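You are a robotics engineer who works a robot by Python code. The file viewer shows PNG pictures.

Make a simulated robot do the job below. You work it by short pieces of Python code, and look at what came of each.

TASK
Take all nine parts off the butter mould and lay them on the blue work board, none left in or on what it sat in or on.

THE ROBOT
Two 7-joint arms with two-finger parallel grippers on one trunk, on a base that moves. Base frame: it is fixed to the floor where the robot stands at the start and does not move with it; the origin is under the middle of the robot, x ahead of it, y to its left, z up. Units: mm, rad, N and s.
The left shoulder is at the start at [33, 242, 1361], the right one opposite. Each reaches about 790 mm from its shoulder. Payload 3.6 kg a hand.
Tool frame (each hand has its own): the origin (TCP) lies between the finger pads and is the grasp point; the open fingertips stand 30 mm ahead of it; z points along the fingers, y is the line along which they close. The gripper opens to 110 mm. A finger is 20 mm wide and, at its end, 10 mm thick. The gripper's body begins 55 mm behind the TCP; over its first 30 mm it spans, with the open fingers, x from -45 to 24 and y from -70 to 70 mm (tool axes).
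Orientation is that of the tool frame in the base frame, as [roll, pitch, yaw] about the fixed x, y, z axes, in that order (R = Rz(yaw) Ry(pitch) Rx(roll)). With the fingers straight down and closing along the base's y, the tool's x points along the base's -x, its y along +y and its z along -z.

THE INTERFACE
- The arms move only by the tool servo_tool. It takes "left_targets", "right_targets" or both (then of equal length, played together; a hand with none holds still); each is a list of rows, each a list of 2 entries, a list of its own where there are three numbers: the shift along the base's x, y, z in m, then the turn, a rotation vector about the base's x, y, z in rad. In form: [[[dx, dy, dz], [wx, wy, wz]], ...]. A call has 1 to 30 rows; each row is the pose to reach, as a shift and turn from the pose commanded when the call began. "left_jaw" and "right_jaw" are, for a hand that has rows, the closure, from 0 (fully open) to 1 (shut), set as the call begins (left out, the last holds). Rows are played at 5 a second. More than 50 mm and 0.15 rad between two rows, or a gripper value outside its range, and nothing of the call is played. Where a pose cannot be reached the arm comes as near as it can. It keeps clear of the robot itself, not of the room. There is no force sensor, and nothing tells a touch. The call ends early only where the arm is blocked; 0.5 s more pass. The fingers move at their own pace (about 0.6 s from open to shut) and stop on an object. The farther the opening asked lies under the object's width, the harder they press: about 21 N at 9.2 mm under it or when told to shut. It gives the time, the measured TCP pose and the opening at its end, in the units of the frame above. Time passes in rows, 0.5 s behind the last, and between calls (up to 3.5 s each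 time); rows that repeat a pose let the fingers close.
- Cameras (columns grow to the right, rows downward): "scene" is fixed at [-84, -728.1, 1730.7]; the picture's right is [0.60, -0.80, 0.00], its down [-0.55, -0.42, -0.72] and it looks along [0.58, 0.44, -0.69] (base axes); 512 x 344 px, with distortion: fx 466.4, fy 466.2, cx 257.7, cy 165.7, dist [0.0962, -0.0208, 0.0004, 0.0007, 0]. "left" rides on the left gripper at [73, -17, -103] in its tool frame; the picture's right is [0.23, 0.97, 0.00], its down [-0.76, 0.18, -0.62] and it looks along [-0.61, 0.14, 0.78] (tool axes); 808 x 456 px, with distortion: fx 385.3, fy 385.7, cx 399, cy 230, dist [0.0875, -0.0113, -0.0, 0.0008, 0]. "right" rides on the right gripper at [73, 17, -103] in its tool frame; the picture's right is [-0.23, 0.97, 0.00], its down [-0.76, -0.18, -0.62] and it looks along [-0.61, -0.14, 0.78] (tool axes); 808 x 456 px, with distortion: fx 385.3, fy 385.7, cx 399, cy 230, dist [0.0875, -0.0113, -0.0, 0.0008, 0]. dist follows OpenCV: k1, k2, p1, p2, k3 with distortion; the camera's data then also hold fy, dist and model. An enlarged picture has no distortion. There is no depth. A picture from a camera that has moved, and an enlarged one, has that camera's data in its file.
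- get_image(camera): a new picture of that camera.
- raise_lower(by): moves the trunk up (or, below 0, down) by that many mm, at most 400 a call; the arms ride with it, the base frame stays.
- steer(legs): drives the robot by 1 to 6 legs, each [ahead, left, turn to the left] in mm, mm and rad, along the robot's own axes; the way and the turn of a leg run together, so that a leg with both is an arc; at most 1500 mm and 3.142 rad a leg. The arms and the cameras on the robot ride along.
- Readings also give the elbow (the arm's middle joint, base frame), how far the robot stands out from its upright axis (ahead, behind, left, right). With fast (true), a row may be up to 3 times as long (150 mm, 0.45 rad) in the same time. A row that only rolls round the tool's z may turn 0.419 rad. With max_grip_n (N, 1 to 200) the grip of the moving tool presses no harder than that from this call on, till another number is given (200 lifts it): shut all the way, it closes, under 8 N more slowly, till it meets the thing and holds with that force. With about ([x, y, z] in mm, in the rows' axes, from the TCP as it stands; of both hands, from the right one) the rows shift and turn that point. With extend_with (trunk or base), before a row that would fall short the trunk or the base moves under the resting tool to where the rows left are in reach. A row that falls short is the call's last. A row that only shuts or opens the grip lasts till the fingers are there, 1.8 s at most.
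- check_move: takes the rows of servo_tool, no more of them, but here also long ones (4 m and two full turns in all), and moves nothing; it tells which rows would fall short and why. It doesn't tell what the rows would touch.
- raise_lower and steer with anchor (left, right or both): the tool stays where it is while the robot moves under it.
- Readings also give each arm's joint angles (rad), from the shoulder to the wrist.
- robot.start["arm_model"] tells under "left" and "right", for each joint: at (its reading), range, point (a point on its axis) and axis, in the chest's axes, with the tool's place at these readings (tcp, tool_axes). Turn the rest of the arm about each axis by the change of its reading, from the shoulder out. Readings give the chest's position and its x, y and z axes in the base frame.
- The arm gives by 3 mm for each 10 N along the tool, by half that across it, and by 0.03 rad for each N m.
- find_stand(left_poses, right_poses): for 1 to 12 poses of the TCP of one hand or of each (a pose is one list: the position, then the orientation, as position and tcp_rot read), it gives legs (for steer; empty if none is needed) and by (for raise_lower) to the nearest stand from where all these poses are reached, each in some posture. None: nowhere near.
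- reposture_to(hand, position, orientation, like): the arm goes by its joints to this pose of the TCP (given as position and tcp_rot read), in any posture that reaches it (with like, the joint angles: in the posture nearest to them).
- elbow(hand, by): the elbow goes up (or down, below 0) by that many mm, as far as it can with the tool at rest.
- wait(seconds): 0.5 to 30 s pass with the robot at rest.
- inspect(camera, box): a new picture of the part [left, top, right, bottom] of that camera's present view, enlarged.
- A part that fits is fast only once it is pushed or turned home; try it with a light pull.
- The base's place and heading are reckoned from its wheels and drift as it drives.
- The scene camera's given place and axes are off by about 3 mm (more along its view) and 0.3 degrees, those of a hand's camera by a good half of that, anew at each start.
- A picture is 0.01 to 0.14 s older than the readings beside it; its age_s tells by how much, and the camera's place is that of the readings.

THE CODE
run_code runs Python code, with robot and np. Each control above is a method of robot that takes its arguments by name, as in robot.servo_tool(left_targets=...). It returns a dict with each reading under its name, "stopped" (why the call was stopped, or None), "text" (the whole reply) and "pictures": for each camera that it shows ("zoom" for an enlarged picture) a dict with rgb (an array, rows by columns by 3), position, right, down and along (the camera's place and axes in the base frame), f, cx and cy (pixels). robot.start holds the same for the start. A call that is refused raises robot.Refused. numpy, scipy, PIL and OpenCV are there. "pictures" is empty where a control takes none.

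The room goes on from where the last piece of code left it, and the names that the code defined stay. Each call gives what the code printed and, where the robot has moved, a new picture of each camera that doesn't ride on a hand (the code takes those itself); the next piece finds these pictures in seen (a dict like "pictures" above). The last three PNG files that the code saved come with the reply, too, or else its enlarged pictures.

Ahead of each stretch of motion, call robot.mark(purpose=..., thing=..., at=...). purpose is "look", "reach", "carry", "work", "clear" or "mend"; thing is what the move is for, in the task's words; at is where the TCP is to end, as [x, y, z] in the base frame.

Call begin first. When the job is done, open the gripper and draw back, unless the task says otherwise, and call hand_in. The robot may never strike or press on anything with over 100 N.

Request:
begin()

```text
The code runs in /workdir/runs/start0.
time_s: 0.0
left_position: [411.8, -31.8, 1365.6]
left_tcp_rot: [3.142, -0.002, -3.138]
left_opening: 110.0
left_joint angles: [2.149, 0.073, -1.66, 1.353, -1.705, 2.018, -2.534]
left_elbow: [298.1, 233.8, 1518.4]
right_position: [277.3, -304.3, 1260.9]
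right_tcp_rot: [3.14, -0.002, -3.139]
right_opening: 110.0
right_joint angles: [0.009, 2.461, 0.052, 2.419, 2.564, -1.117, 0.96]
right_elbow: [70.3, -435.9, 1604.5]
trunk travel left (down, up): [-475.0, 288.0]
robot x, y, heading: [-0.8, -0.5, 0.005]
stands out: [468.0, 270.0, 304.0, 512.0]
chest position: [13.6, 0.0, 1362.1]
chest axes: [[0.9993, 0.0, -0.0368], [0.0, 1.0, 0.0002], [0.0368, -0.0002, 0.9993]]
at 0 s; pictures: scene
```

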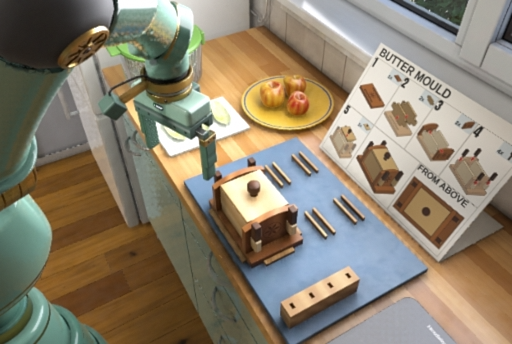

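```python
from PIL import Image
import json
print(robot.start.keys())
print(robot.start['arm_model'])
def save(p,name):
    Image.fromarray(p['rgb']).save(name)
r=robot.inspect(camera='scene',box=[190,140,330,280]); z1=r['pictures']['zoom']; save(z1,'z1.png'); print({k:v for k,v in z1.items() if k!='rgb'}, z1['rgb'].shape)
r=robot.inspect(camera='scene',box=[320,35,512,265]); z2=r['pictures']['zoom']; save(z2,'z2.png')
r=robot.inspect(camera='scene',box=[255,140,435,344]); z3=r['pictures']['zoom']; save(z3,'z3.png')
```

```text
dict_keys(['stopped', 'text', 'time_s', 'left_position', 'left_tcp_rot', 'left_opening', 'left_joint angles', 'left_elbow', 'right_position', 'right_tcp_rot', 'right_opening', 'right_joint angles', 'right_elbow', 'trunk travel left (down, up)', 'robot x, y, heading', 'stands out', 'chest position', 'chest axes', 'pictures', 'arm_model'])
{'left': {'at': [2.14763, 0.07295, -1.65911, 1.35228, -1.70501, 2.01725, -2.53457], 'range': [[-1.15192, 2.96706], [-0.40143, 2.56563], [-2.56563, 2.56563], [0.03491, 2.51327], [-2.86234, 2.86234], [-2.86234, 2.86234], [-3.00197, 3.00197]], 'point': [[19.5, 173.9, 0.2], [19.5, 241.9, 0.2], [97.7, 248.8, 51.1], [283.5, 235.7, 169.0], [333.1, 156.2, 192.5], [389.4, -30.7, 209.1], [391.4, -30.7, 154.2]], 'axis': [[0.0, -1.0, 0.0002], [-0.5457, 0.0001, 0.838], [-0.8357, -0.073, -0.5442], [0.5382, 0.0878, -0.8382], [-0.2876, 0.954, -0.0847], [0.4737, 0.713, 0.517], [-0.0359, 0.0008, 0.9994]], 'slides': [False, False, False, False, False, False, False], 'tcp': [396.2, -30.8, 19.3], 'tool_axes': [[-0.9994, -0.0029, -0.0359], [-0.0028, 1.0, -0.0009], [0.0359, -0.0008, -0.9994]]}, 'right': {'at': [0.0096, 2.46091, 0.05253, 2.41972, 2.56406, -1.11666, 0.95941], 'range': [[-1.15192, 2.96706], [-0.40143, 2.56563], [-2.56563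, 2.56563], [0.03491, 2.51327], [-2.86234, 2.86234], [-2.86234, 2.86234], [-3.00197, 3.00197]], 'point': [[19.5, -173.5, 0.3], [19.5, -241.5, 0.3], [18.8, -300.4, 73.0], [46.2, -436.6, 244.0], [129.2, -401.8, 208.8], [259.6, -304.1, 100.1], [261.5, -304.0, 45.1]], 'axis': [[0.0, -1.0, 0.0002], [-1.0, 0.0, -0.0099], [-0.0077, -0.6291, 0.7773], [-0.0587, 0.7762, 0.6277], [0.6654, 0.4992, -0.555], [0.7273, -0.4955, -0.4749], [0.0359, 0.0011, -0.9994]], 'slides': [False, False, False, False, False, False, False], 'tcp': [266.4, -303.8, -89.8], 'tool_axes': [[-0.9994, -0.0014, -0.0359], [-0.0014, 1.0, 0.001], [0.0359, 0.0011, -0.9994]]}}
{'position': array([ -84. , -728.1, 1730.7]), 'right': array([ 0.6026, -0.798 ,  0.    ]), 'down': array([-0.5512, -0.4163, -0.7231]), 'along': array([ 0.577 ,  0.4358, -0.6907]), 'f': 1156.6, 'cx': 250.3, 'cy': 63.6, 'age_s': 0.104} (346, 512, 3)
at 0 s; pictures: z1.png, z2.png, z3.png
```

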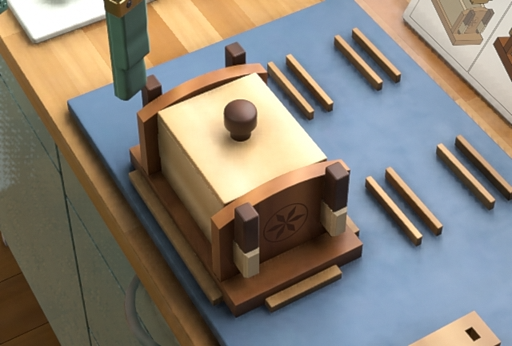

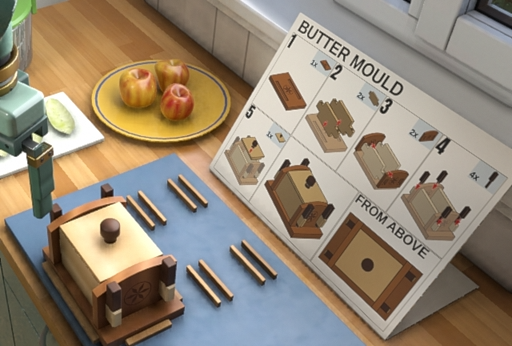

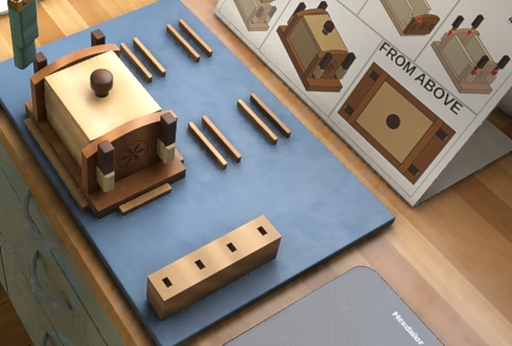

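```python
r=robot.get_image(camera='left'); L0=r['pictures']['left']; save(L0,'L0.png'); print({k:v for k,v in L0.items() if k!='rgb'})
r=robot.get_image(camera='right'); R0=r['pictures']['right']; save(R0,'R0.png'); print({k:v for k,v in R0.items() if k!='rgb'})
print(r['text'])
```

```text
{'position': array([ 338.7,  -49.3, 1468.1]), 'right': array([-2.312e-01,  9.729e-01, -5.000e-04]), 'down': array([0.7606, 0.1811, 0.6236]), 'along': array([ 0.6067,  0.1438, -0.7818]), 'f': 385.3, 'cx': 399.0, 'cy': 230.0, 'fy': 385.7, 'dist': array([ 0.0875, -0.0113, -0.    ,  0.0008,  0.    ]), 'model': 'radial', 'age_s': 0.025}
{'position': array([ 204.3, -286.1, 1365.7]), 'right': array([2.259e-01, 9.742e-01, 6.000e-04]), 'down': array([ 0.7626, -0.1772,  0.6221]), 'along': array([ 0.6061, -0.1401, -0.7829]), 'f': 385.3, 'cx': 399.0, 'cy': 230.0, 'fy': 385.7, 'dist': array([ 0.0875, -0.0113, -0.    ,  0.0008,  0.    ]), 'model': 'radial', 'age_s': 0.033}
taken
at 0 s; pictures: L0.png, R0.png
```

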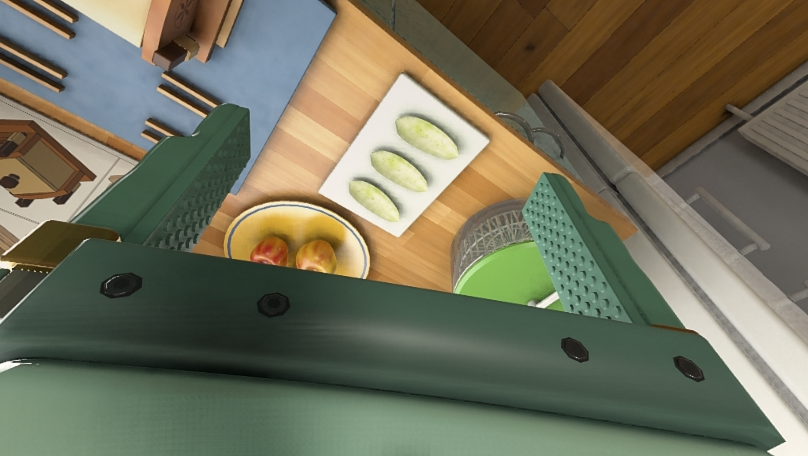

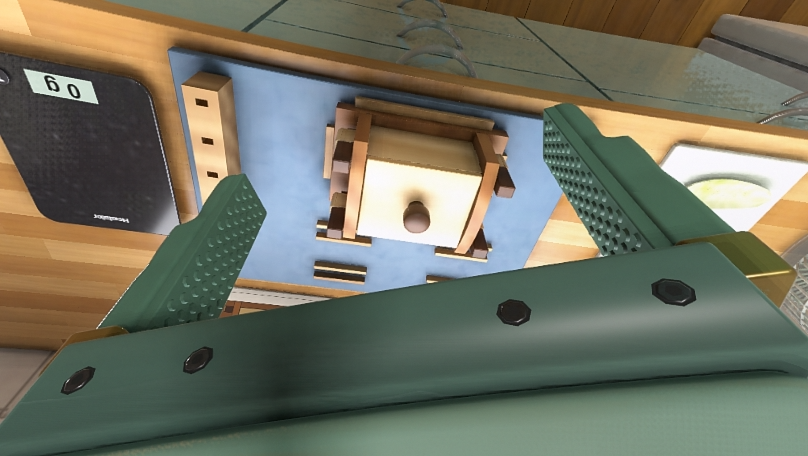

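```python
def zoom(cam,box,name,scale=2):
    r=robot.inspect(camera=cam,box=box); z=r['pictures']['zoom']
    im=Image.fromarray(z['rgb'])
    if scale!=1: im=im.resize((im.width*scale,im.height*scale),Image.LANCZOS)
    im.save(name); return z
za=zoom('scene',[345,60,440,145],'za.png')
zb=zoom('scene',[410,110,512,205],'zb.png')
zc=zoom('scene',[325,110,420,200],'zc.png')
```

```text
at 0 s; pictures: za.png, zb.png, zc.png
```

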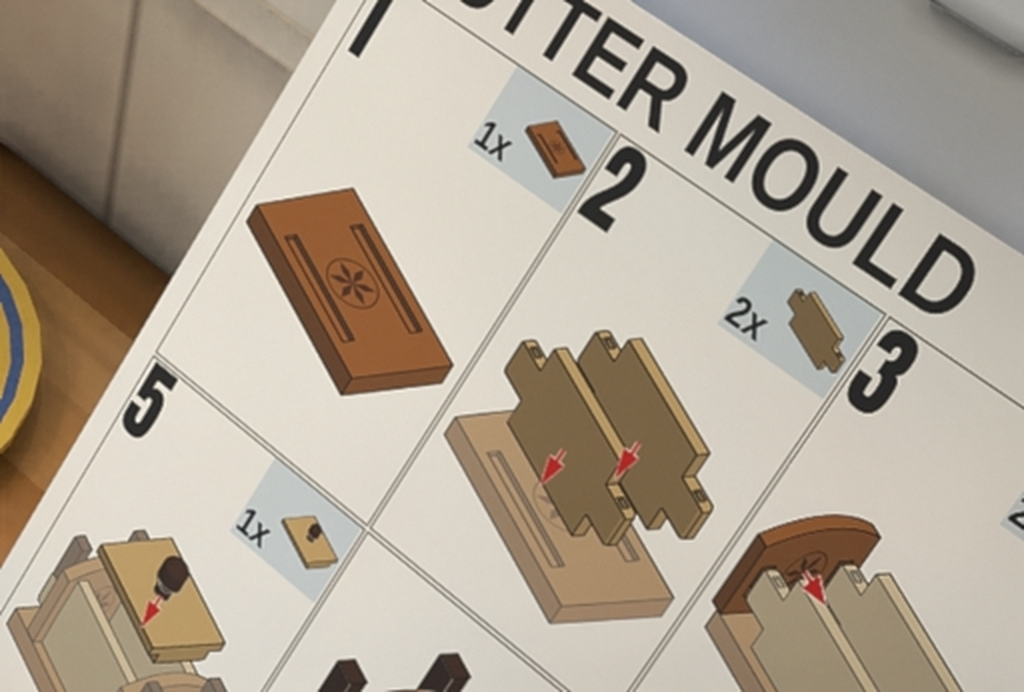

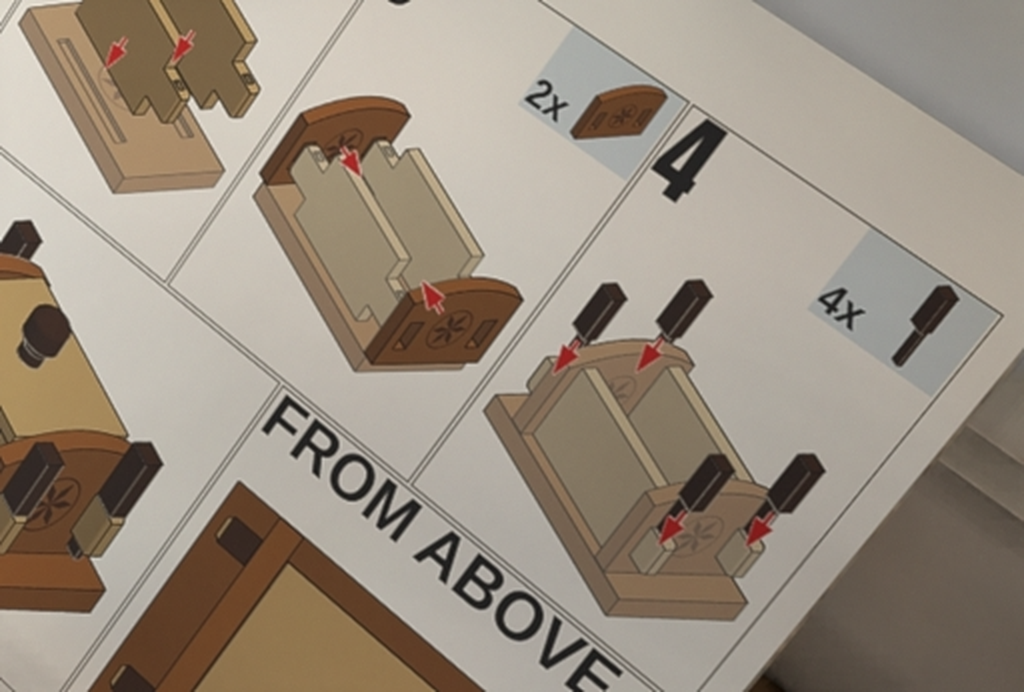

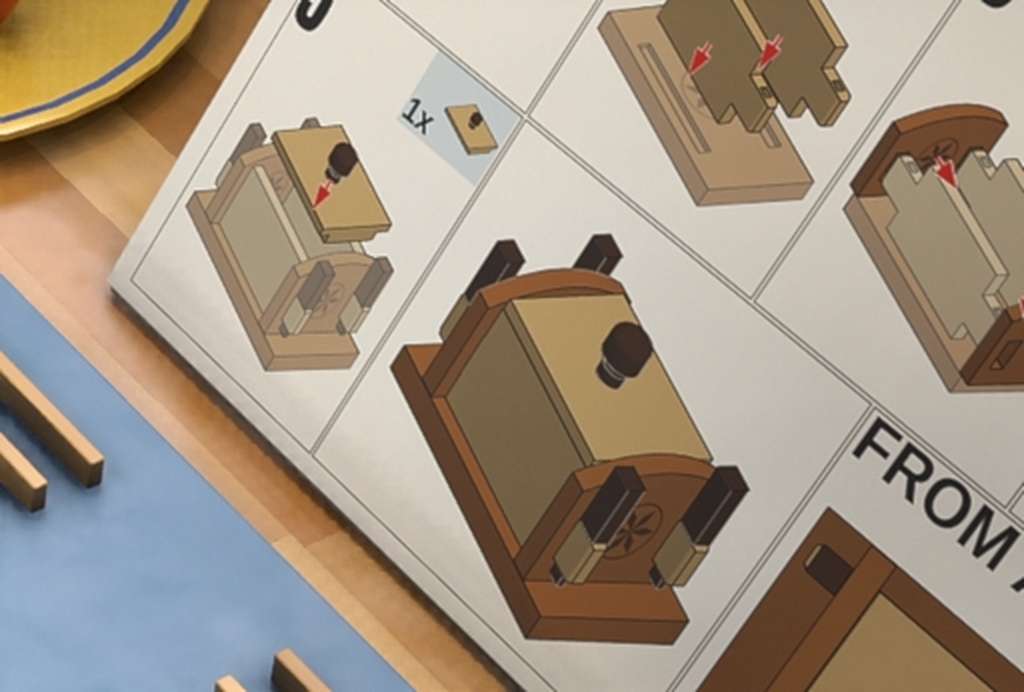

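```python
zd=zoom('scene',[200,150,310,275],'zd.png')
ze=zoom('right',[300,80,540,290],'ze.png')
zf=zoom('left',[0,0,280,160],'zf.png')
```

```text
at 0 s; pictures: zd.png, ze.png, zf.png
```

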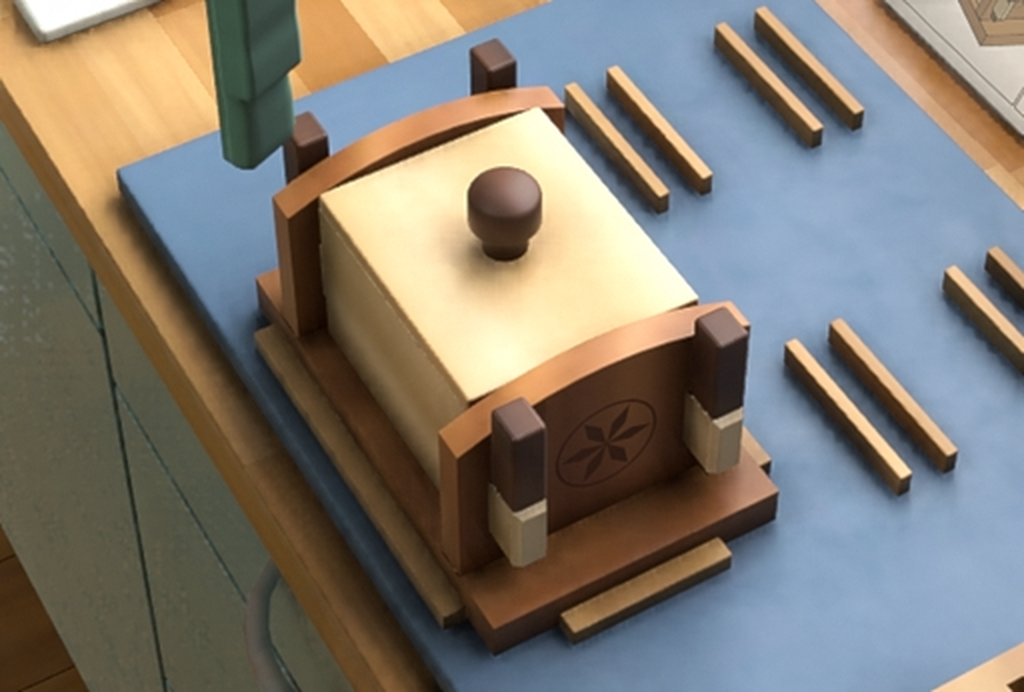

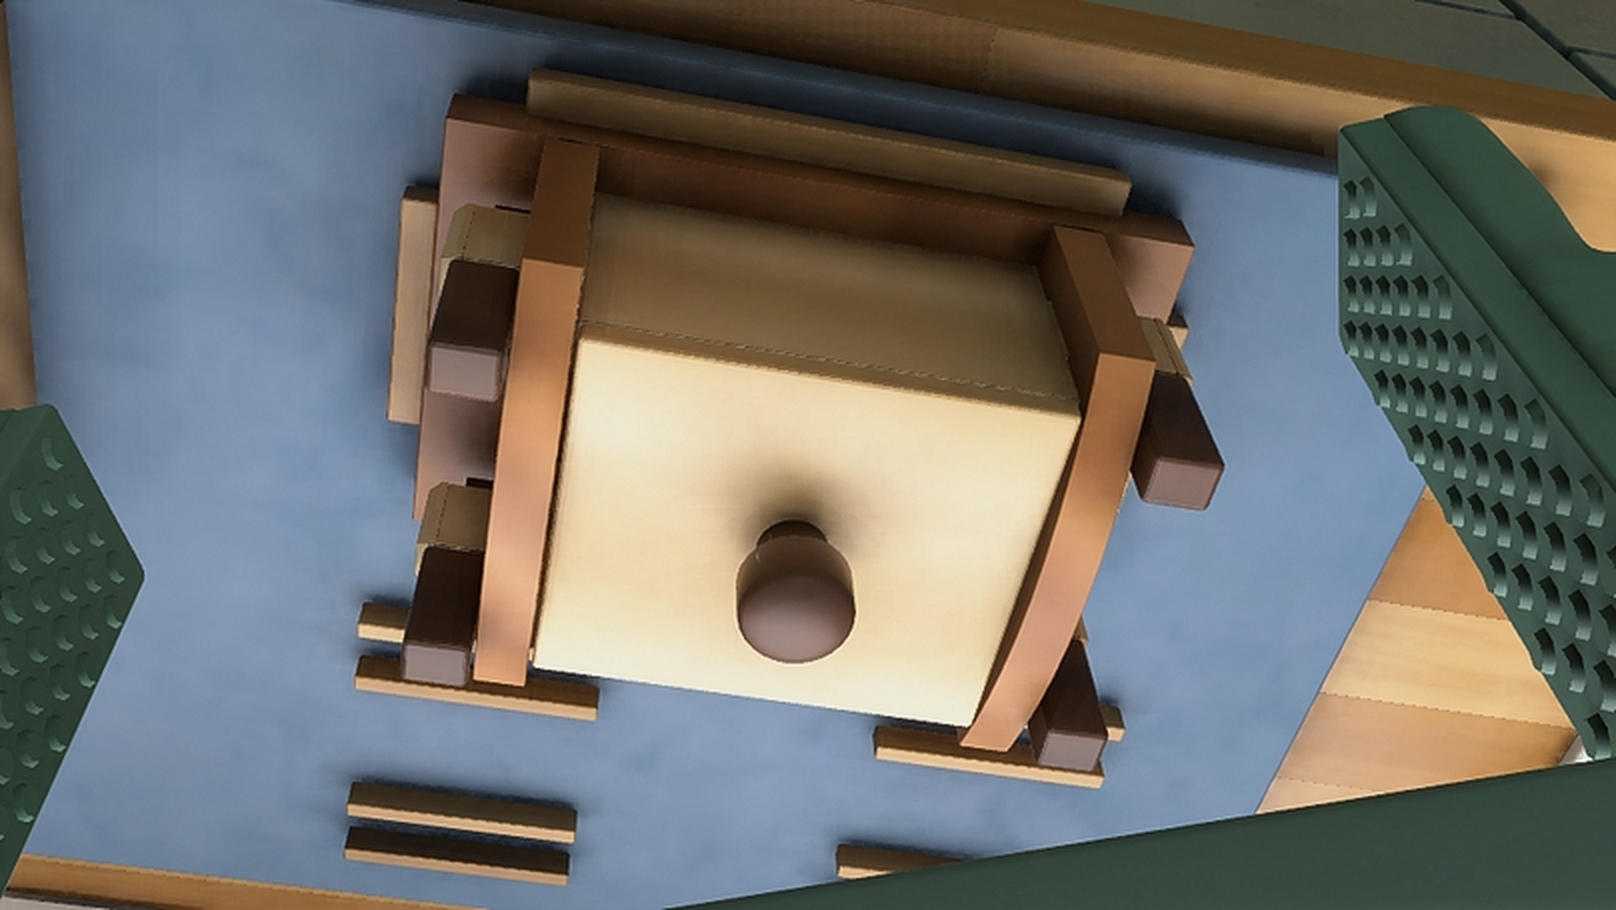

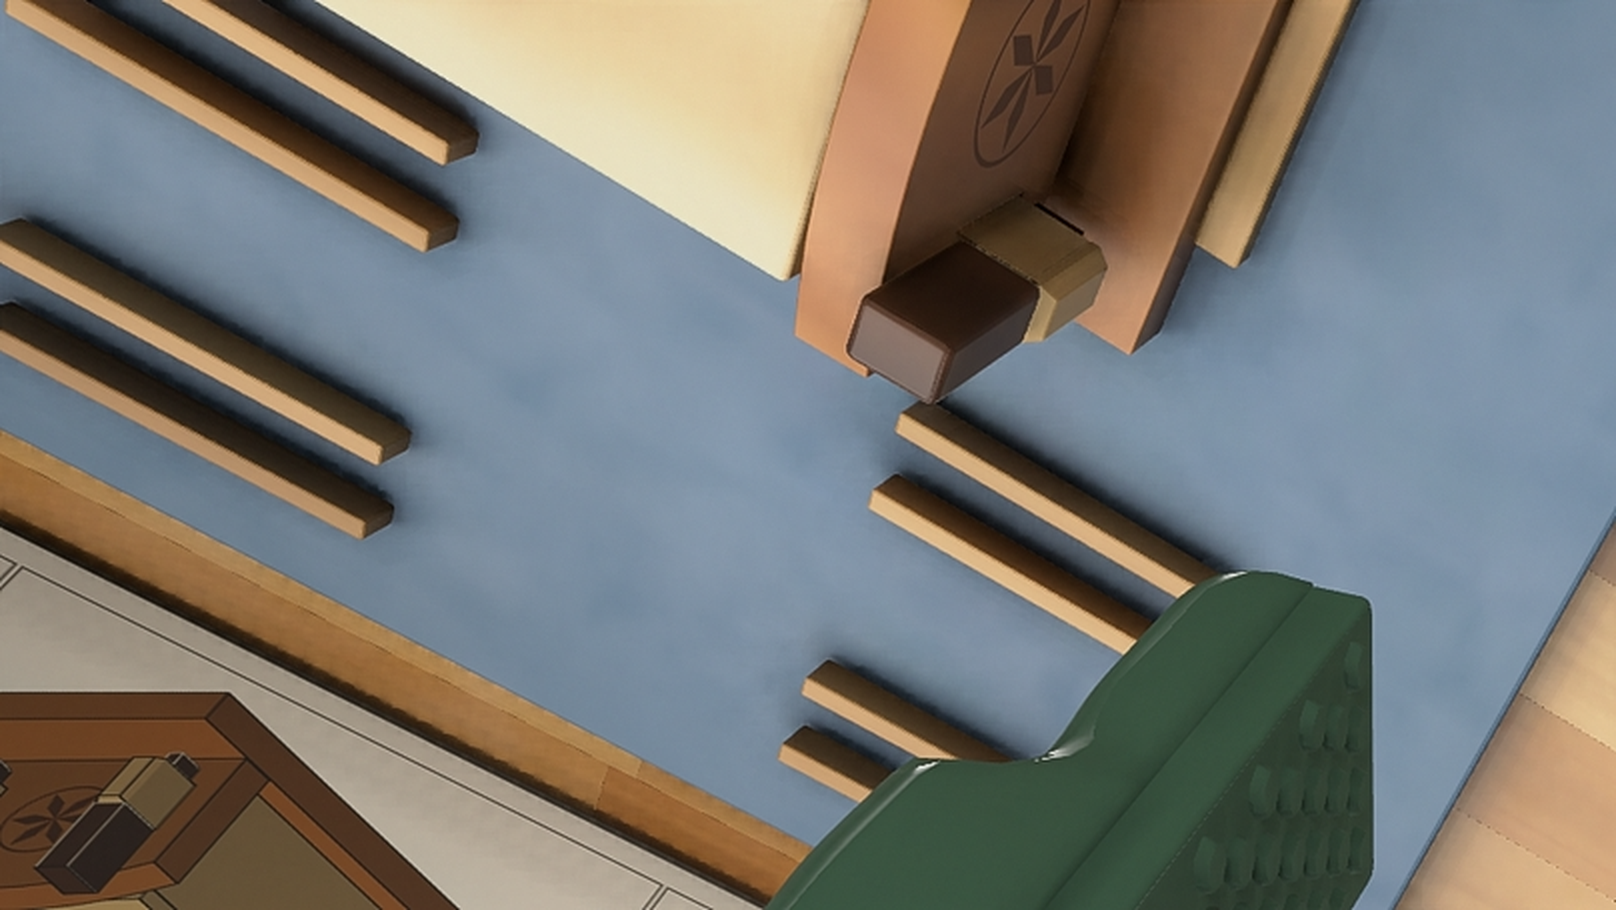

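```python
import cv2
from scipy.spatial.transform import Rotation as Rot
np.set_printoptions(precision=1,suppress=True,linewidth=160)
def ray(p,u,v,s=1):
    u=(u+0.5)/s-0.5; v=(v+0.5)/s-0.5
    fy=p.get('fy',p['f'])
    if 'dist' in p and p['dist'] is not None:
        K=np.array([[p['f'],0,p['cx']],[0,fy,p['cy']],[0,0,1.]])
        xy=cv2.undistortPoints(np.array([[[u,v]]],float),K,np.array(p['dist'],float))[0,0]
    else: xy=np.array([(u-p['cx'])/p['f'],(v-p['cy'])/fy])
    d=xy[0]*np.array(p['right'])+xy[1]*np.array(p['down'])+np.array(p['along'])
    return np.array(p['position'],float),d/np.linalg.norm(d)
def tri(*rs):
    A=np.zeros((3,3));b=np.zeros(3)
    for o,d in rs:
        M=np.eye(3)-np.outer(d,d);A+=M;b+=M@o
    x=np.linalg.solve(A,b)
    return x,np.array([np.linalg.norm(np.cross(x-o,d)) for o,d in rs])
def atz(r,z):
    o,d=r;return o+d*(z-o[2])/d[2]
def proj(p,X,s=1):
    X=np.atleast_2d(np.array(X,float))-np.array(p['position'])
    x=X@np.array(p['right']);y=X@np.array(p['down']);z=X@np.array(p['along'])
    x=x/z;y=y/z
    if 'dist' in p and p['dist'] is not None:
        k1,k2,p1,p2,k3=p['dist'];r2=x*x+y*y;k=1+k1*r2+k2*r2*r2+k3*r2**3
        x,y=x*k+2*p1*x*y+p2*(r2+2*x*x),y*k+p1*(r2+2*y*y)+2*p2*x*y
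    uv=np.c_[x*p['f']+p['cx'],y*p.get('fy',p['f'])+p['cy']]
    return (uv+0.5)*s-0.5
S0=robot.start['pictures']['scene']
pts={
 'peg near-right':[(zd,517,418),(ze,465,373)],
 'peg far-right':[(zd,721,326),(ze,436,663)],
 'peg near-left':[(zd,305,127),(ze,1182,483)],
 'peg far-left':[(zd,492,53),(ze,1071,750),(zf,897,358)],
 'lid nl':[(zd,320,196),(ze,1079,417)],
 'lid fl':[(zd,538,107),(ze,970,725),(zf,783,279)],
 'lid fr':[(zd,698,297),(ze,534,665)],
 'lid nr':[(zd,470,402),(ze,581,337)],
 'base nr top':[(zd,496,628),(ze,447,118)],
 'base nr bot':[(zd,496,654),(ze,455,95)],
 'base nl top':[(zd,257,277),(ze,1195,246)],
 'endR near top out':[(zd,457,457),(ze,524,260)],
 'endR near top in':[(zd,440,430),(ze,585,266)],
 'endR near bot out':[(zd,460,574),(ze,545,139)],
 'endL near top in':[(zd,288,220),(ze,1099,354)],
 'endL near top out':[(zd,274,198),(ze,1151,360)],
 'endL near bot in':[(zd,300,338),(ze,1055,226)],
 'endR far top out':[(zd,750,325),(ze,473,680)],
 'endL far top in':[(zd,565,106),(ze,960,744),(zf,796,335)],
}
for k,v in pts.items():
    print(k,*tri(*[ray(p,u,w,2) for p,u,w in v]))
```

```text
peg near-right [ 370.5 -382.8 1030.6] [3.1 3.1]
peg far-right [ 446.6 -415.9 1032.6] [3.1 3.1]
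peg near-left [ 437.4 -228.6 1028.4] [3.3 3.3]
peg far-left [ 515.3 -262.1 1030.2] [5.3 2.6 2.8]
lid nl [ 421.8 -248.9 1015.5] [3.5 3.5]
lid fl [ 511.1 -287.4 1018. ] [4.7 2.8 1.9]
lid fr [ 462.1 -395.9 1020.5] [3. 3.]
lid nr [ 375.1 -358.2 1016.3] [2.8 2.8]
base nr top [ 346.3 -390.8  938.4] [2.1 2.1]
base nr bot [ 346.3 -390.7  921.8] [2.2 2.2]
base nl top [ 427.9 -203.5  932.7] [3. 3.]
endR near top out [ 356.8 -366.7 1009.9] [2.7 2.7]
endR near top in [ 362.4 -353.9 1009. ] [2.1 2.1]
endR near bot out [ 355.9 -367.   941.4] [2.5 2.5]
endL near top in [ 411.2 -241.5 1006.4] [3.7 3.7]
endL near top out [ 416.1 -229.6 1006.6] [3.2 3.2]
endL near bot in [ 412.5 -240.5  934.2] [3.1 3.1]
endR far top out [ 468.1 -415.6 1013.6] [3.4 3.4]
endL far top in [ 524.5 -290.9 1010.1] [4.7 2.8 1.9]
at 0 s; pictures: none, as the robot has not moved
```

```python
zg=zoom('scene',[260,250,380,344],'zg.png')
zh=zoom('right',[150,30,350,230],'zh.png',1)
zi=zoom('scene',[255,135,385,250],'zi.png')
```

```text
at 0 s; pictures: zg.png, zh.png, zi.png
```

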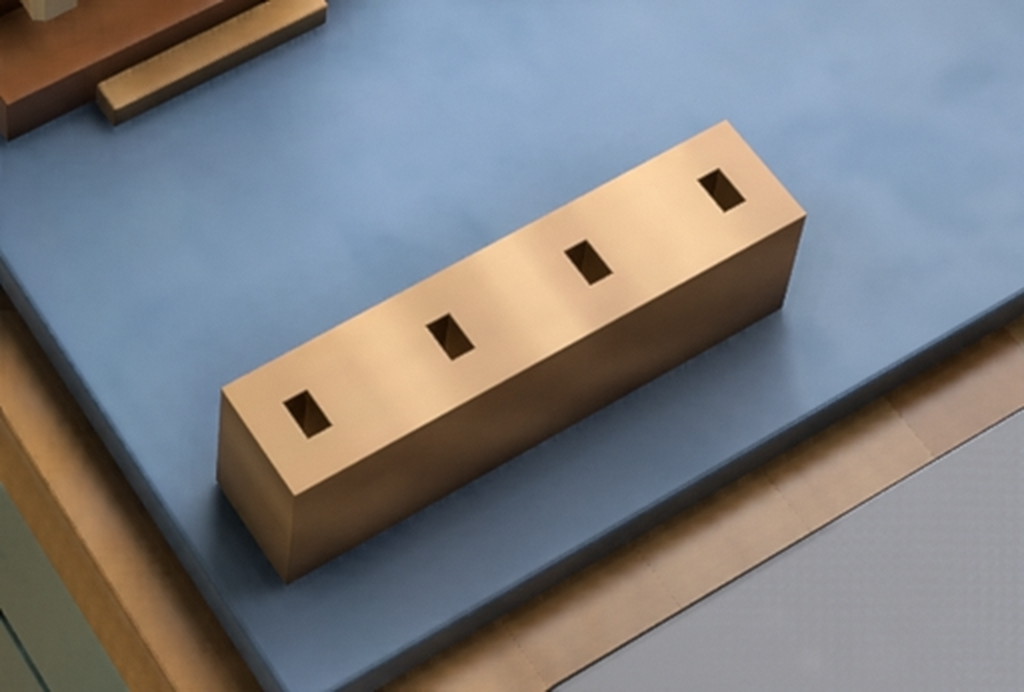

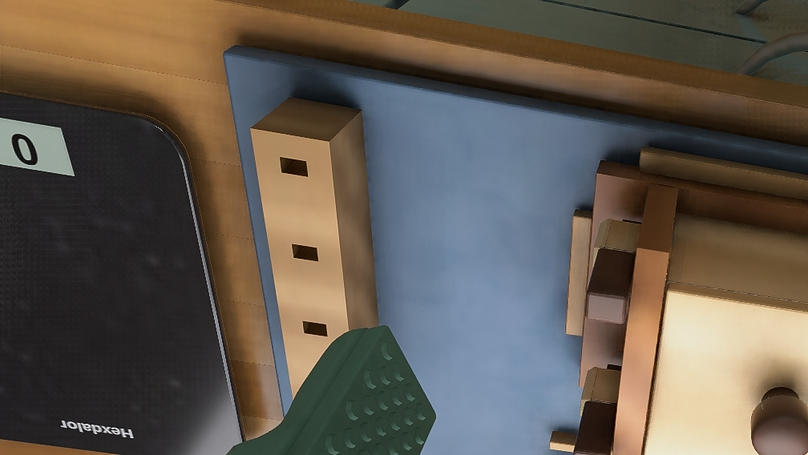

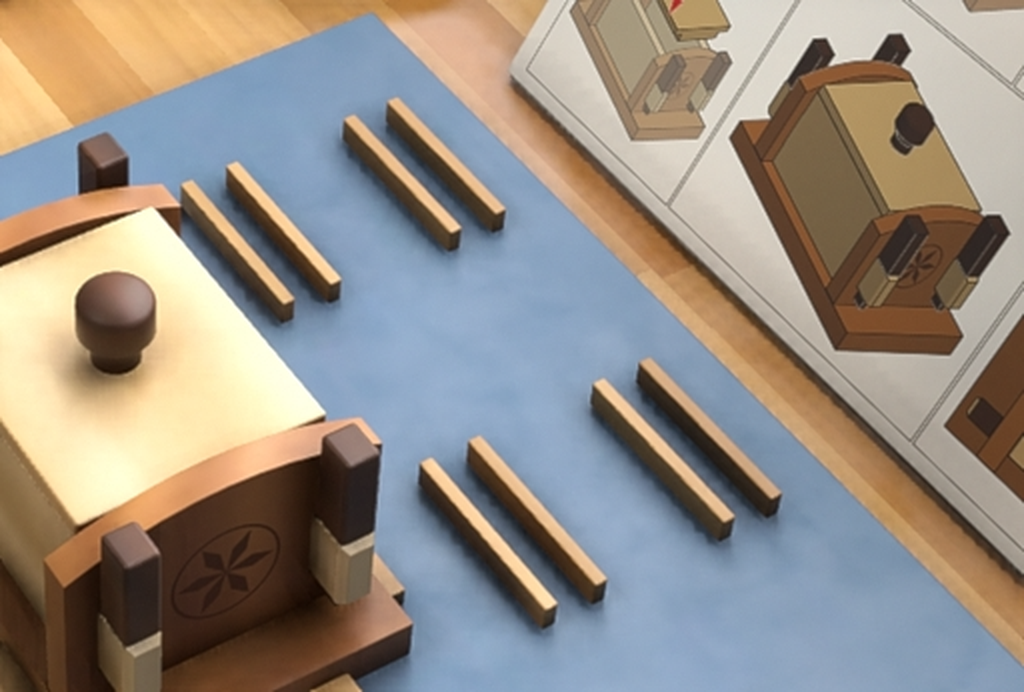

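```python
from scipy.optimize import least_squares
for z in (zd,zg,zi,S0): z['cam']='scene'
for z in (ze,zh,R0): z['cam']='right'
for z in (zf,L0): z['cam']='left'
obs={k:[(p,u,v,2) for p,u,v in vv] for k,vv in pts.items()}
obs.update({
 'rack nl top':[(zg,222,388,2),(zh,330,140,1)],
 'rack nr top':[(zg,296,495,2),(zh,251,127,1)],
 'rack nr bot':[(zg,287,583,2),(zh,291,97,1)],
 'rack nl bot':[(zg,217,481,2),(zh,361,109,1)],
 'hole1':[(zg,307,413,2),(zh,293.5,166.5,1)],
 'hole2':[(zg,450,336.5,2),(zh,305,253,1)],
 'hole3':[(zg,588,262,2),(zh,315,329,1)],
 'railRN2 r far':[(zi,606,582,2),(ze,356,688,2)],
 'railRN2 l far':[(zi,478,436,2),(ze,597,720,2),(zf,425,252,2)],
 'railRN1 l far':[(zi,430,458,2),(zf,443,165,2)],
 'railRF1 l far':[(zi,602,379,2),(ze,575,842,2),(zf,378,464,2)],
 'railRF2 l far':[(zi,648,358,2),(ze,568,884,2),(zf,361,539,2)],
 'railRF1 r far':[(zi,734,519,2),(ze,347,811,2)],
 'railRF2 r far':[(zi,781,495,2),(ze,344,857,2)],
 'railLN2 r far':[(zi,341,281,2),(ze,875,754,2),(zf,869,509,2)],
 'railLN2 l far':[(zi,236,162,2),(ze,1101,787,2)],
 'railLN1 r far':[(zi,294,302,2),(zf,895,433,2)],
 'railLF1 r far':[(zi,461,232,2),(ze,837,876,2),(zf,803,693,2)],
 'railLF2 r far':[(zi,505,211,2),(zf,779,758,2)],
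 'knob':[(zd,505,200,2),(ze,797,610,2)],
})
def adj(p,c):
    q=dict(p);R=Rot.from_rotvec(c[3:]).as_matrix()
    q['position']=np.array(p['position'])+c[:3]
    for k in('right','down','along'):q[k]=R@np.array(p[k])
    return q
cams=['scene','right','left'];sig={'scene':(3,0.0052),'right':(1.7,0.003),'left':(1.7,0.003)}
keys=[k for k in obs if k!='knob']
X0=np.array([tri(*[ray(*o) for o in obs[k]])[0] for k in keys])
def res(x):
    C=dict(zip(cams,x[:18].reshape(3,6)));X=x[18:].reshape(-1,3);r=[]
    for k,P in zip(keys,X):
        for p,u,v,s in obs[k]:
            r+=list((proj(adj(p,C[p['cam']]),P,s)[0]-[u,v])/2.0)
    for c in cams:r+=list(C[c][:3]/sig[c][0])+list(C[c][3:]/sig[c][1])
    D=dict(zip(keys,X))
    for grp in (['peg near-right','peg far-right','peg near-left','peg far-left'],['lid nl','lid fl','lid fr','lid nr'],[k for k in keys if k.startswith('rail')],['base nr bot','rack nr bot','rack nl bot']):
        zz=np.array([D[k][2] for k in grp]);r+=list((zz-zz.mean())/0.5)
    return np.array(r)
sol=least_squares(res,np.r_[np.zeros(18),X0.ravel()],loss='soft_l1',x_scale='jac')
C=dict(zip(cams,sol.x[:18].reshape(3,6)));X=dict(zip(keys,sol.x[18:].reshape(-1,3)))
for c in cams:print(c,C[c][:3],np.degrees(C[c][3:])*10)
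print(np.sqrt(np.mean(sol.fun**2)))
ctr=np.mean([X[k] for k in ['peg near-right','peg far-right','peg near-left','peg far-left']],0)
d=X['base nl top']-X['base nr top'];print(np.degrees(np.arctan2(d[1],d[0]))-90)
d=X['peg near-left']+X['peg far-left']-X['peg near-right']-X['peg far-right'];th=np.arctan2(d[1],d[0])-np.pi/2;print(np.degrees(th),ctr)
d=X['railLN2 l far']-X['railRN2 r far'];print(np.degrees(np.arctan2(d[1],d[0]))-90)
def toB(P):
    P=np.array(P,float);R=Rot.from_euler('z',th).as_matrix();return (P-[ctr[0],ctr[1],0])@R
def toW(P):
    P=np.array(P,float);R=Rot.from_euler('z',th).as_matrix();return P@R.T+[ctr[0],ctr[1],0]
for k in keys:print(k,X[k],toB(X[k]))
print('knob',toB(tri(*[ray(adj(p,C[p['cam']]),u,v,s) for p,u,v,s in obs['knob']])[0]))
```

```text
scene [-0.8  0.6  2.9] [ 2.5 -2.5 -2. ]
right [ 1.3  0.3 -0.5] [0.9 0.6 1.3]
left [-0.9 -0.5 -0.2] [-0.3  0.1 -0.4]
0.3591187116546193
-23.077422377791706
-23.259311425488576 [ 443.  -320.9 1035.8]
-23.14186008757477
peg near-right [ 371.8 -380.6 1035.8] [ -41.8  -82.9 1035.8]
peg far-right [ 448.6 -413.6 1035.8] [  41.8  -82.9 1035.8]
peg near-left [ 436.8 -228.4 1035.8] [ -42.2   82.6 1035.8]
peg far-left [ 514.6 -261.2 1035.8] [  42.2   83.2 1035.8]
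lid nl [ 421.2 -248.6 1023.7] [ -48.5   57.9 1023.7]
lid fl [ 509.8 -286.1 1023.8] [  47.7   58.4 1023.8]
lid fr [ 464.2 -393.7 1023.7] [  48.2  -58.5 1023.7]
lid nr [ 375.4 -356.1 1023.5] [ -48.2  -59.  1023.5]
base nr top [ 347.2 -388.3  945.2] [-61.4 -99.7 945.2]
base nr bot [ 347.4 -388.3  928.4] [-61.2 -99.6 928.4]
base nl top [ 425.4 -204.9  945. ] [-62.   99.7 945. ]
endR near top out [ 357.7 -364.6 1016.2] [ -61.1  -73.8 1016.2]
endR near top in [ 362.8 -352.  1015.5] [ -61.4  -60.1 1015.5]
endR near bot out [ 356.6 -364.9  948.8] [-62.  -74.5 948.8]
endL near top in [ 410.2 -241.6 1015.7] [ -61.4   60.  1015.7]
endL near top out [ 414.6 -230.  1016.1] [ -61.9   72.3 1016.1]
endL near bot in [ 411.  -240.8  945.2] [-61.   61.1 945.2]
endR far top out [ 470.3 -413.2 1016.8] [  61.5  -74.  1016.8]
endL far top in [ 523.2 -289.6 1015.9] [  61.3   60.5 1015.9]
rack nl top [ 298.5 -491.1  971.3] [ -65.5 -213.4  971.3]
rack nr top [ 285.7 -521.5  971.6] [ -65.3 -246.3  971.6]
rack nr bot [ 285.8 -521.2  928.4] [ -65.3 -246.   928.4]
rack nl bot [ 298.1 -491.7  928.3] [ -65.7 -214.1  928.3]
hole1 [ 304.9 -511.8  972.5] [ -51.5 -229.9  972.5]
hole2 [ 343.5 -528.3  972.3] [  -9.4 -229.8  972.3]
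hole3 [ 382.1 -544.8  972.4] [  32.5 -229.7  972.4]
railRN2 r far [ 523.2 -479.8  939.6] [ 136.5 -114.3  939.6]
railRN2 l far [ 554.5 -406.7  939.8] [136.3 -34.7 939.8]
railRN1 l far [ 534.4 -398.3  939.8] [114.6 -35.  939.8]
railRF1 l far [ 607.5 -429.4  939.8] [193.9 -34.6 939.8]
railRF2 l far [ 627.6 -438.   939.8] [215.9 -34.6 939.8]
railRF1 r far [ 575.8 -502.8  939.6] [ 193.9 -114.6  939.6]
railRF2 r far [ 596.5 -511.4  939.7] [ 216.3 -114.4  939.7]
railLN2 r far [ 591.9 -319.3  939.5] [136.1  60.4 939.5]
railLN2 l far [ 623.2 -245.9  939.7] [136.  140.1 939.7]
railLN1 r far [ 571.8 -310.9  939.6] [114.4  60.1 939.6]
railLF1 r far [ 644.8 -342.   939.5] [193.8  60.4 939.5]
railLF2 r far [ 664.7 -350.3  939.6] [215.3  60.6 939.6]
knob [   0.2    0.1 1048.1]
at 0 s; pictures: none, as the robot has not moved
```

```python
def ortho(p,z,xr=(-120,300),yr=(-320,280),k=2):
    xs=np.arange(xr[1],xr[0],-1/k);ys=np.arange(yr[1],yr[0],-1/k)
    G=np.array(np.meshgrid(xs,ys,indexing='ij')).transpose(1,2,0)
    P=np.c_[G.reshape(-1,2),np.full(G.shape[0]*G.shape[1],z)]
    uv=proj(p,toW(P)).reshape(G.shape[0],G.shape[1],2).astype('float32')
    im=cv2.remap(p['rgb'],uv[...,0],uv[...,1],cv2.INTER_CUBIC)
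    for x in range(-100,300,50):
        if xr[0]<x<xr[1]:
            r=int((xr[1]-x)*k);cv2.line(im,(0,r),(im.shape[1],r),(255,255,255),1);cv2.putText(im,str(x),(2,r-2),0,0.5,(255,0,0),1)
    for y in range(-300,300,50):
        if yr[0]<y<yr[1]:
            c=int((yr[1]-y)*k);cv2.line(im,(c,0),(c,im.shape[0]),(255,255,255),1);cv2.putText(im,str(y),(c+2,14),0,0.5,(255,0,0),1)
    return im
A=lambda p:adj(p,C[p['cam']])
Image.fromarray(ortho(A(S0),928.4)).save('o1.png')
def hit(p,u,v,s,axis,val):
    o,d=ray(A(p),u,v,s);o2=toB(o);d2=toB(o+d)-o2
    return o2+d2*(val-o2[axis])/d2[axis]
print('board corners',hit(zd,118,169,2,2,928.4),hit(zi,373,13,2,2,928.4),hit(S0,427,270,1,2,928.4),hit(zh,223,53,1,2,928.4))
print('rack far',hit(zg,726,120,2,2,972),hit(zg,806,215,2,2,972),hit(zg,721,190,2,2,972))
print('hole',[hit(zg,u,v,2,2,972.3) for u,v in[(283,402),(307,390),(331,426),(308,437)]])
print('rail',[hit(zi,u,v,2,2,939.7) for u,v in[(419,463),(430,458),(557,606),(545,612),(467,442),(478,436),(606,582),(594,588)]])
print('rail',[hit(zi,u,v,2,2,939.7) for u,v in[(591,385),(602,379),(734,519),(723,525),(637,364),(648,358),(781,495),(770,501)]])
print('rail',[hit(zi,u,v,2,2,939.7) for u,v in[(180,185),(191,180),(294,302),(282,307),(226,166),(236,162),(341,281),(329,287)]])
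print('rail',[hit(zi,u,v,2,2,939.7) for u,v in[(343,120),(353,115),(461,232),(449,237),(386,103),(396,98),(505,211),(494,216)]])
print('peg top',[hit(ze,u,v,2,2,1035.8) for u,v in[(429,343),(503,351),(499,402),(427,394)]])
print('peg top',[hit(zf,u,v,2,2,1035.8) for u,v in[(862,302),(951,348),(932,403),(845,352)]])
print('peg head bottom',hit(zd,514,512,2,1,-91),hit(zd,546,497,2,1,-91),'tenon bottom',hit(zd,524,567,2,1,-95),hit(zd,546,557,2,1,-95))
print('end top',[hit(zd,u,v,2,1,-74) for u,v in[(457,457),(540,400),(600,366),(660,343),(750,325)]])
print('lid thick',hit(ze,581,337,2,0,-48.2),hit(ze,583,322,2,0,-48.2),hit(ze,597,195,2,0,-48.2))
print('knob',hit(zd,468,208,2,2,1048),hit(zd,543,208,2,2,1048),hit(zd,505,166,2,2,1055), hit(zd,482,248,2,2,1024),hit(zd,529,248,2,2,1024))
```

```text
board corners [-81.2 202.7 928.4] [246.3 203.7 928.4] [ 242.5 -275.4  928.4] [ -80.3 -274.   928.4]
rack far [  88.9 -213.   972. ] [  88.7 -246.   972. ] [  74.6 -229.3  972. ]
hole [array([ -54.9, -224.4,  972.3]), array([ -48.1, -224.6,  972.3]), array([ -48.3, -235.6,  972.3]), array([ -54.7, -235.3,  972.3])]
rail [array([109.3, -34.7, 939.7]), array([114.2, -34.7, 939.7]), array([ 114.2, -114.8,  939.7]), array([ 108.9, -114.9,  939.7]), array([130.7, -35. , 939.7]), array([136. , -34.6, 939.7]), array([ 135.8, -114.8,  939.7]), array([ 130.4, -114.9,  939.7])]
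rail [array([188.5, -34.8, 939.7]), array([194. , -34.4, 939.7]), array([ 194. , -114.6,  939.7]), array([ 188.7, -114.8,  939.7]), array([210.4, -34.8, 939.7]), array([216. , -34.3, 939.7]), array([ 216.2, -114.2,  939.7]), array([ 210.9, -114.4,  939.7])]
rail [array([108.7, 139.9, 939.7]), array([114.1, 140.3, 939.7]), array([113.5,  59.5, 939.7]), array([108. ,  59.6, 939.7]), array([131. , 140.3, 939.7]), array([135.9, 140.3, 939.7]), array([135.9,  60.1, 939.7]), array([130. ,  59.6, 939.7])]
rail [array([188.6, 140.1, 939.7]), array([194. , 140.6, 939.7]), array([193.2,  59.3, 939.7]), array([187.3,  59.3, 939.7]), array([210.3, 140. , 939.7]), array([215.8, 140.6, 939.7]), array([215.7,  60.5, 939.7]), array([210.1,  60.3, 939.7])]
peg top [array([ -47.5,  -91.3, 1035.8]), array([ -48.4,  -75.3, 1035.8]), array([ -35.6,  -74.8, 1035.8]), array([ -34.7,  -90.8, 1035.8])]
peg top [array([  36.2,   75.1, 1035.8]), array([  34.7,   90.7, 1035.8]), array([  46.8,   90.9, 1035.8]), array([  47.1,   75.1, 1035.8])]
peg head bottom [-48.3 -91.  995.7] [-35.3 -91.  995.9] tenon bottom [-46.6 -95.  966.9] [-37.4 -95.  966.7]
end top [array([ -61.6,  -74. , 1016.4]), array([ -28. ,  -74. , 1027.3]), array([  -3.4,  -74. , 1031.3]), array([  21.8,  -74. , 1029.2]), array([  61.3,  -74. , 1016.6])]
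lid thick [ -48.2  -58.8 1023.4] [ -48.2  -58.8 1016.2] [-48.2 -59.5 945.8]
knob [ -13.9    3.2 1048. ] [  10.   -10.5 1048. ] [   5.3    9.3 1055. ] [  -8.5    2.9 1024. ] [   6.7   -5.9 1024. ]
at 0 s; pictures: o1.png
```

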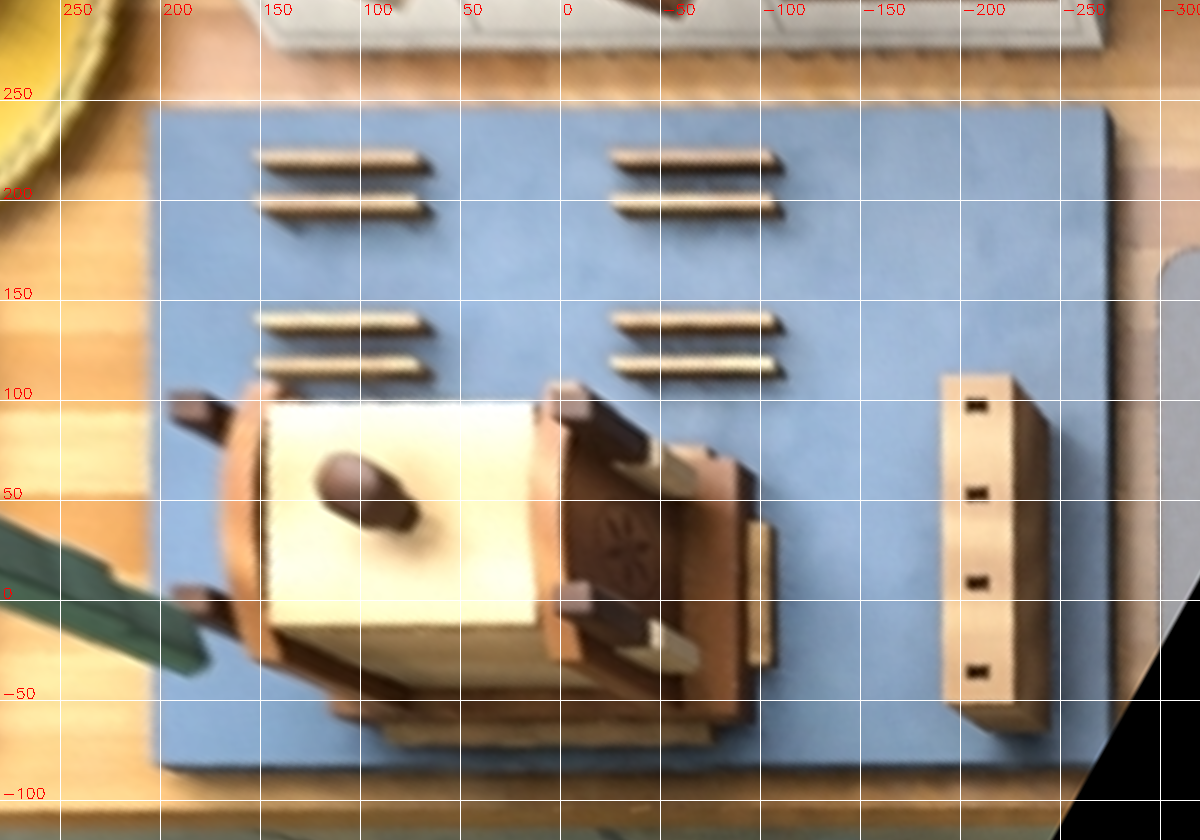

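```python
AM=robot.start['arm_model']
def fk(q,hand='right',full=False):
    m=AM[hand];R=np.eye(3);t=np.zeros(3);P=[];Ax=[]
    for i in range(7):
        p=np.array(m['point'][i]);a=np.array(m['axis'][i]);a=a/np.linalg.norm(a)
        P.append(R@p+t);Ax.append(R@a)
        Ri=Rot.from_rotvec(a*(q[i]-m['at'][i])).as_matrix()
        t=t+R@(p-Ri@p);R=R@Ri
    T=R@np.array(m['tcp'])+t;Rt=R@np.array(m['tool_axes']).T
    return (T,Rt,np.array(P),np.array(Ax)) if full else (T,Rt)
st=robot.start
cp=np.array(st['chest position']);cR=np.array(st['chest axes']).T
T,Rt=fk(st['right_joint angles']);print(cR@T+cp,st['right_position'])
RB=Rot.from_euler('z',th).as_matrix()
def ori(z,x):
    z=np.array(z,float);z/=np.linalg.norm(z);x=np.array(x,float);x-=z*(x@z);x/=np.linalg.norm(x)
    return RB@np.c_[x,np.cross(z,x),z]
def pose(pB,R): return list(map(float,toW(pB)))+list(map(float,Rot.from_matrix(R).as_euler('xyz')))
Dn=[0,0,-1]
for nm,cx in (('cam -y',[0,-1,0]),('cam +y',[0,1,0])):
    P=[pose([0,0,1065],ori(Dn,[-1,0,0])),pose([170,-210,990],ori(Dn,[-1,0,0])),pose([0,67,1030],ori(Dn,[-1,0,0])),
       pose([202,-75,1010],ori(Dn,cx)),pose([202,100,1010],ori(Dn,cx)),pose([202,100,1080],ori(Dn,cx)),pose([-42,0,1015],ori(Dn,cx)),
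       pose([-60,-160,960],ori([1,0,-1],[-1,0,0])),pose([-60,160,960],ori([1,0,-1],[-1,0,0]))]
    try:
        r=robot.find_stand(right_poses=P);print(nm,r['text'])
    except Exception as e: print(e)
```

```text
[ 276.6 -304.  1262.4] [277.3, -304.3, 1260.9]
cam -y legs: [[225.0, 75.0, 0.0]]
by: 0.0
cam +y legs: [[225.0, 75.0, 0.0]]
by: 0.0
at 0 s; pictures: scene
```

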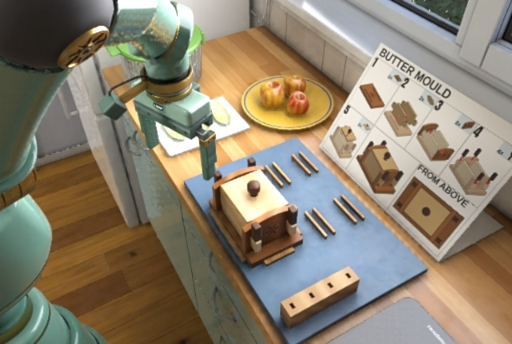

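```python
zj=zoom('scene',[0,110,280,344],'zj.png'); zj['cam']='scene'
zk=zoom('right',[330,0,530,110],'zk.png',1); zk['cam']='right'
Image.fromarray(S0['rgb']).resize((1536,1032),Image.LANCZOS).save('s0.png')
print(toB([0,0,0]),toB([33,-242,1361]))
```

```text
[-533.7  119.9    0. ] [-407.8  -89.4 1361. ]
at 0 s; pictures: zj.png, zk.png, s0.png
```

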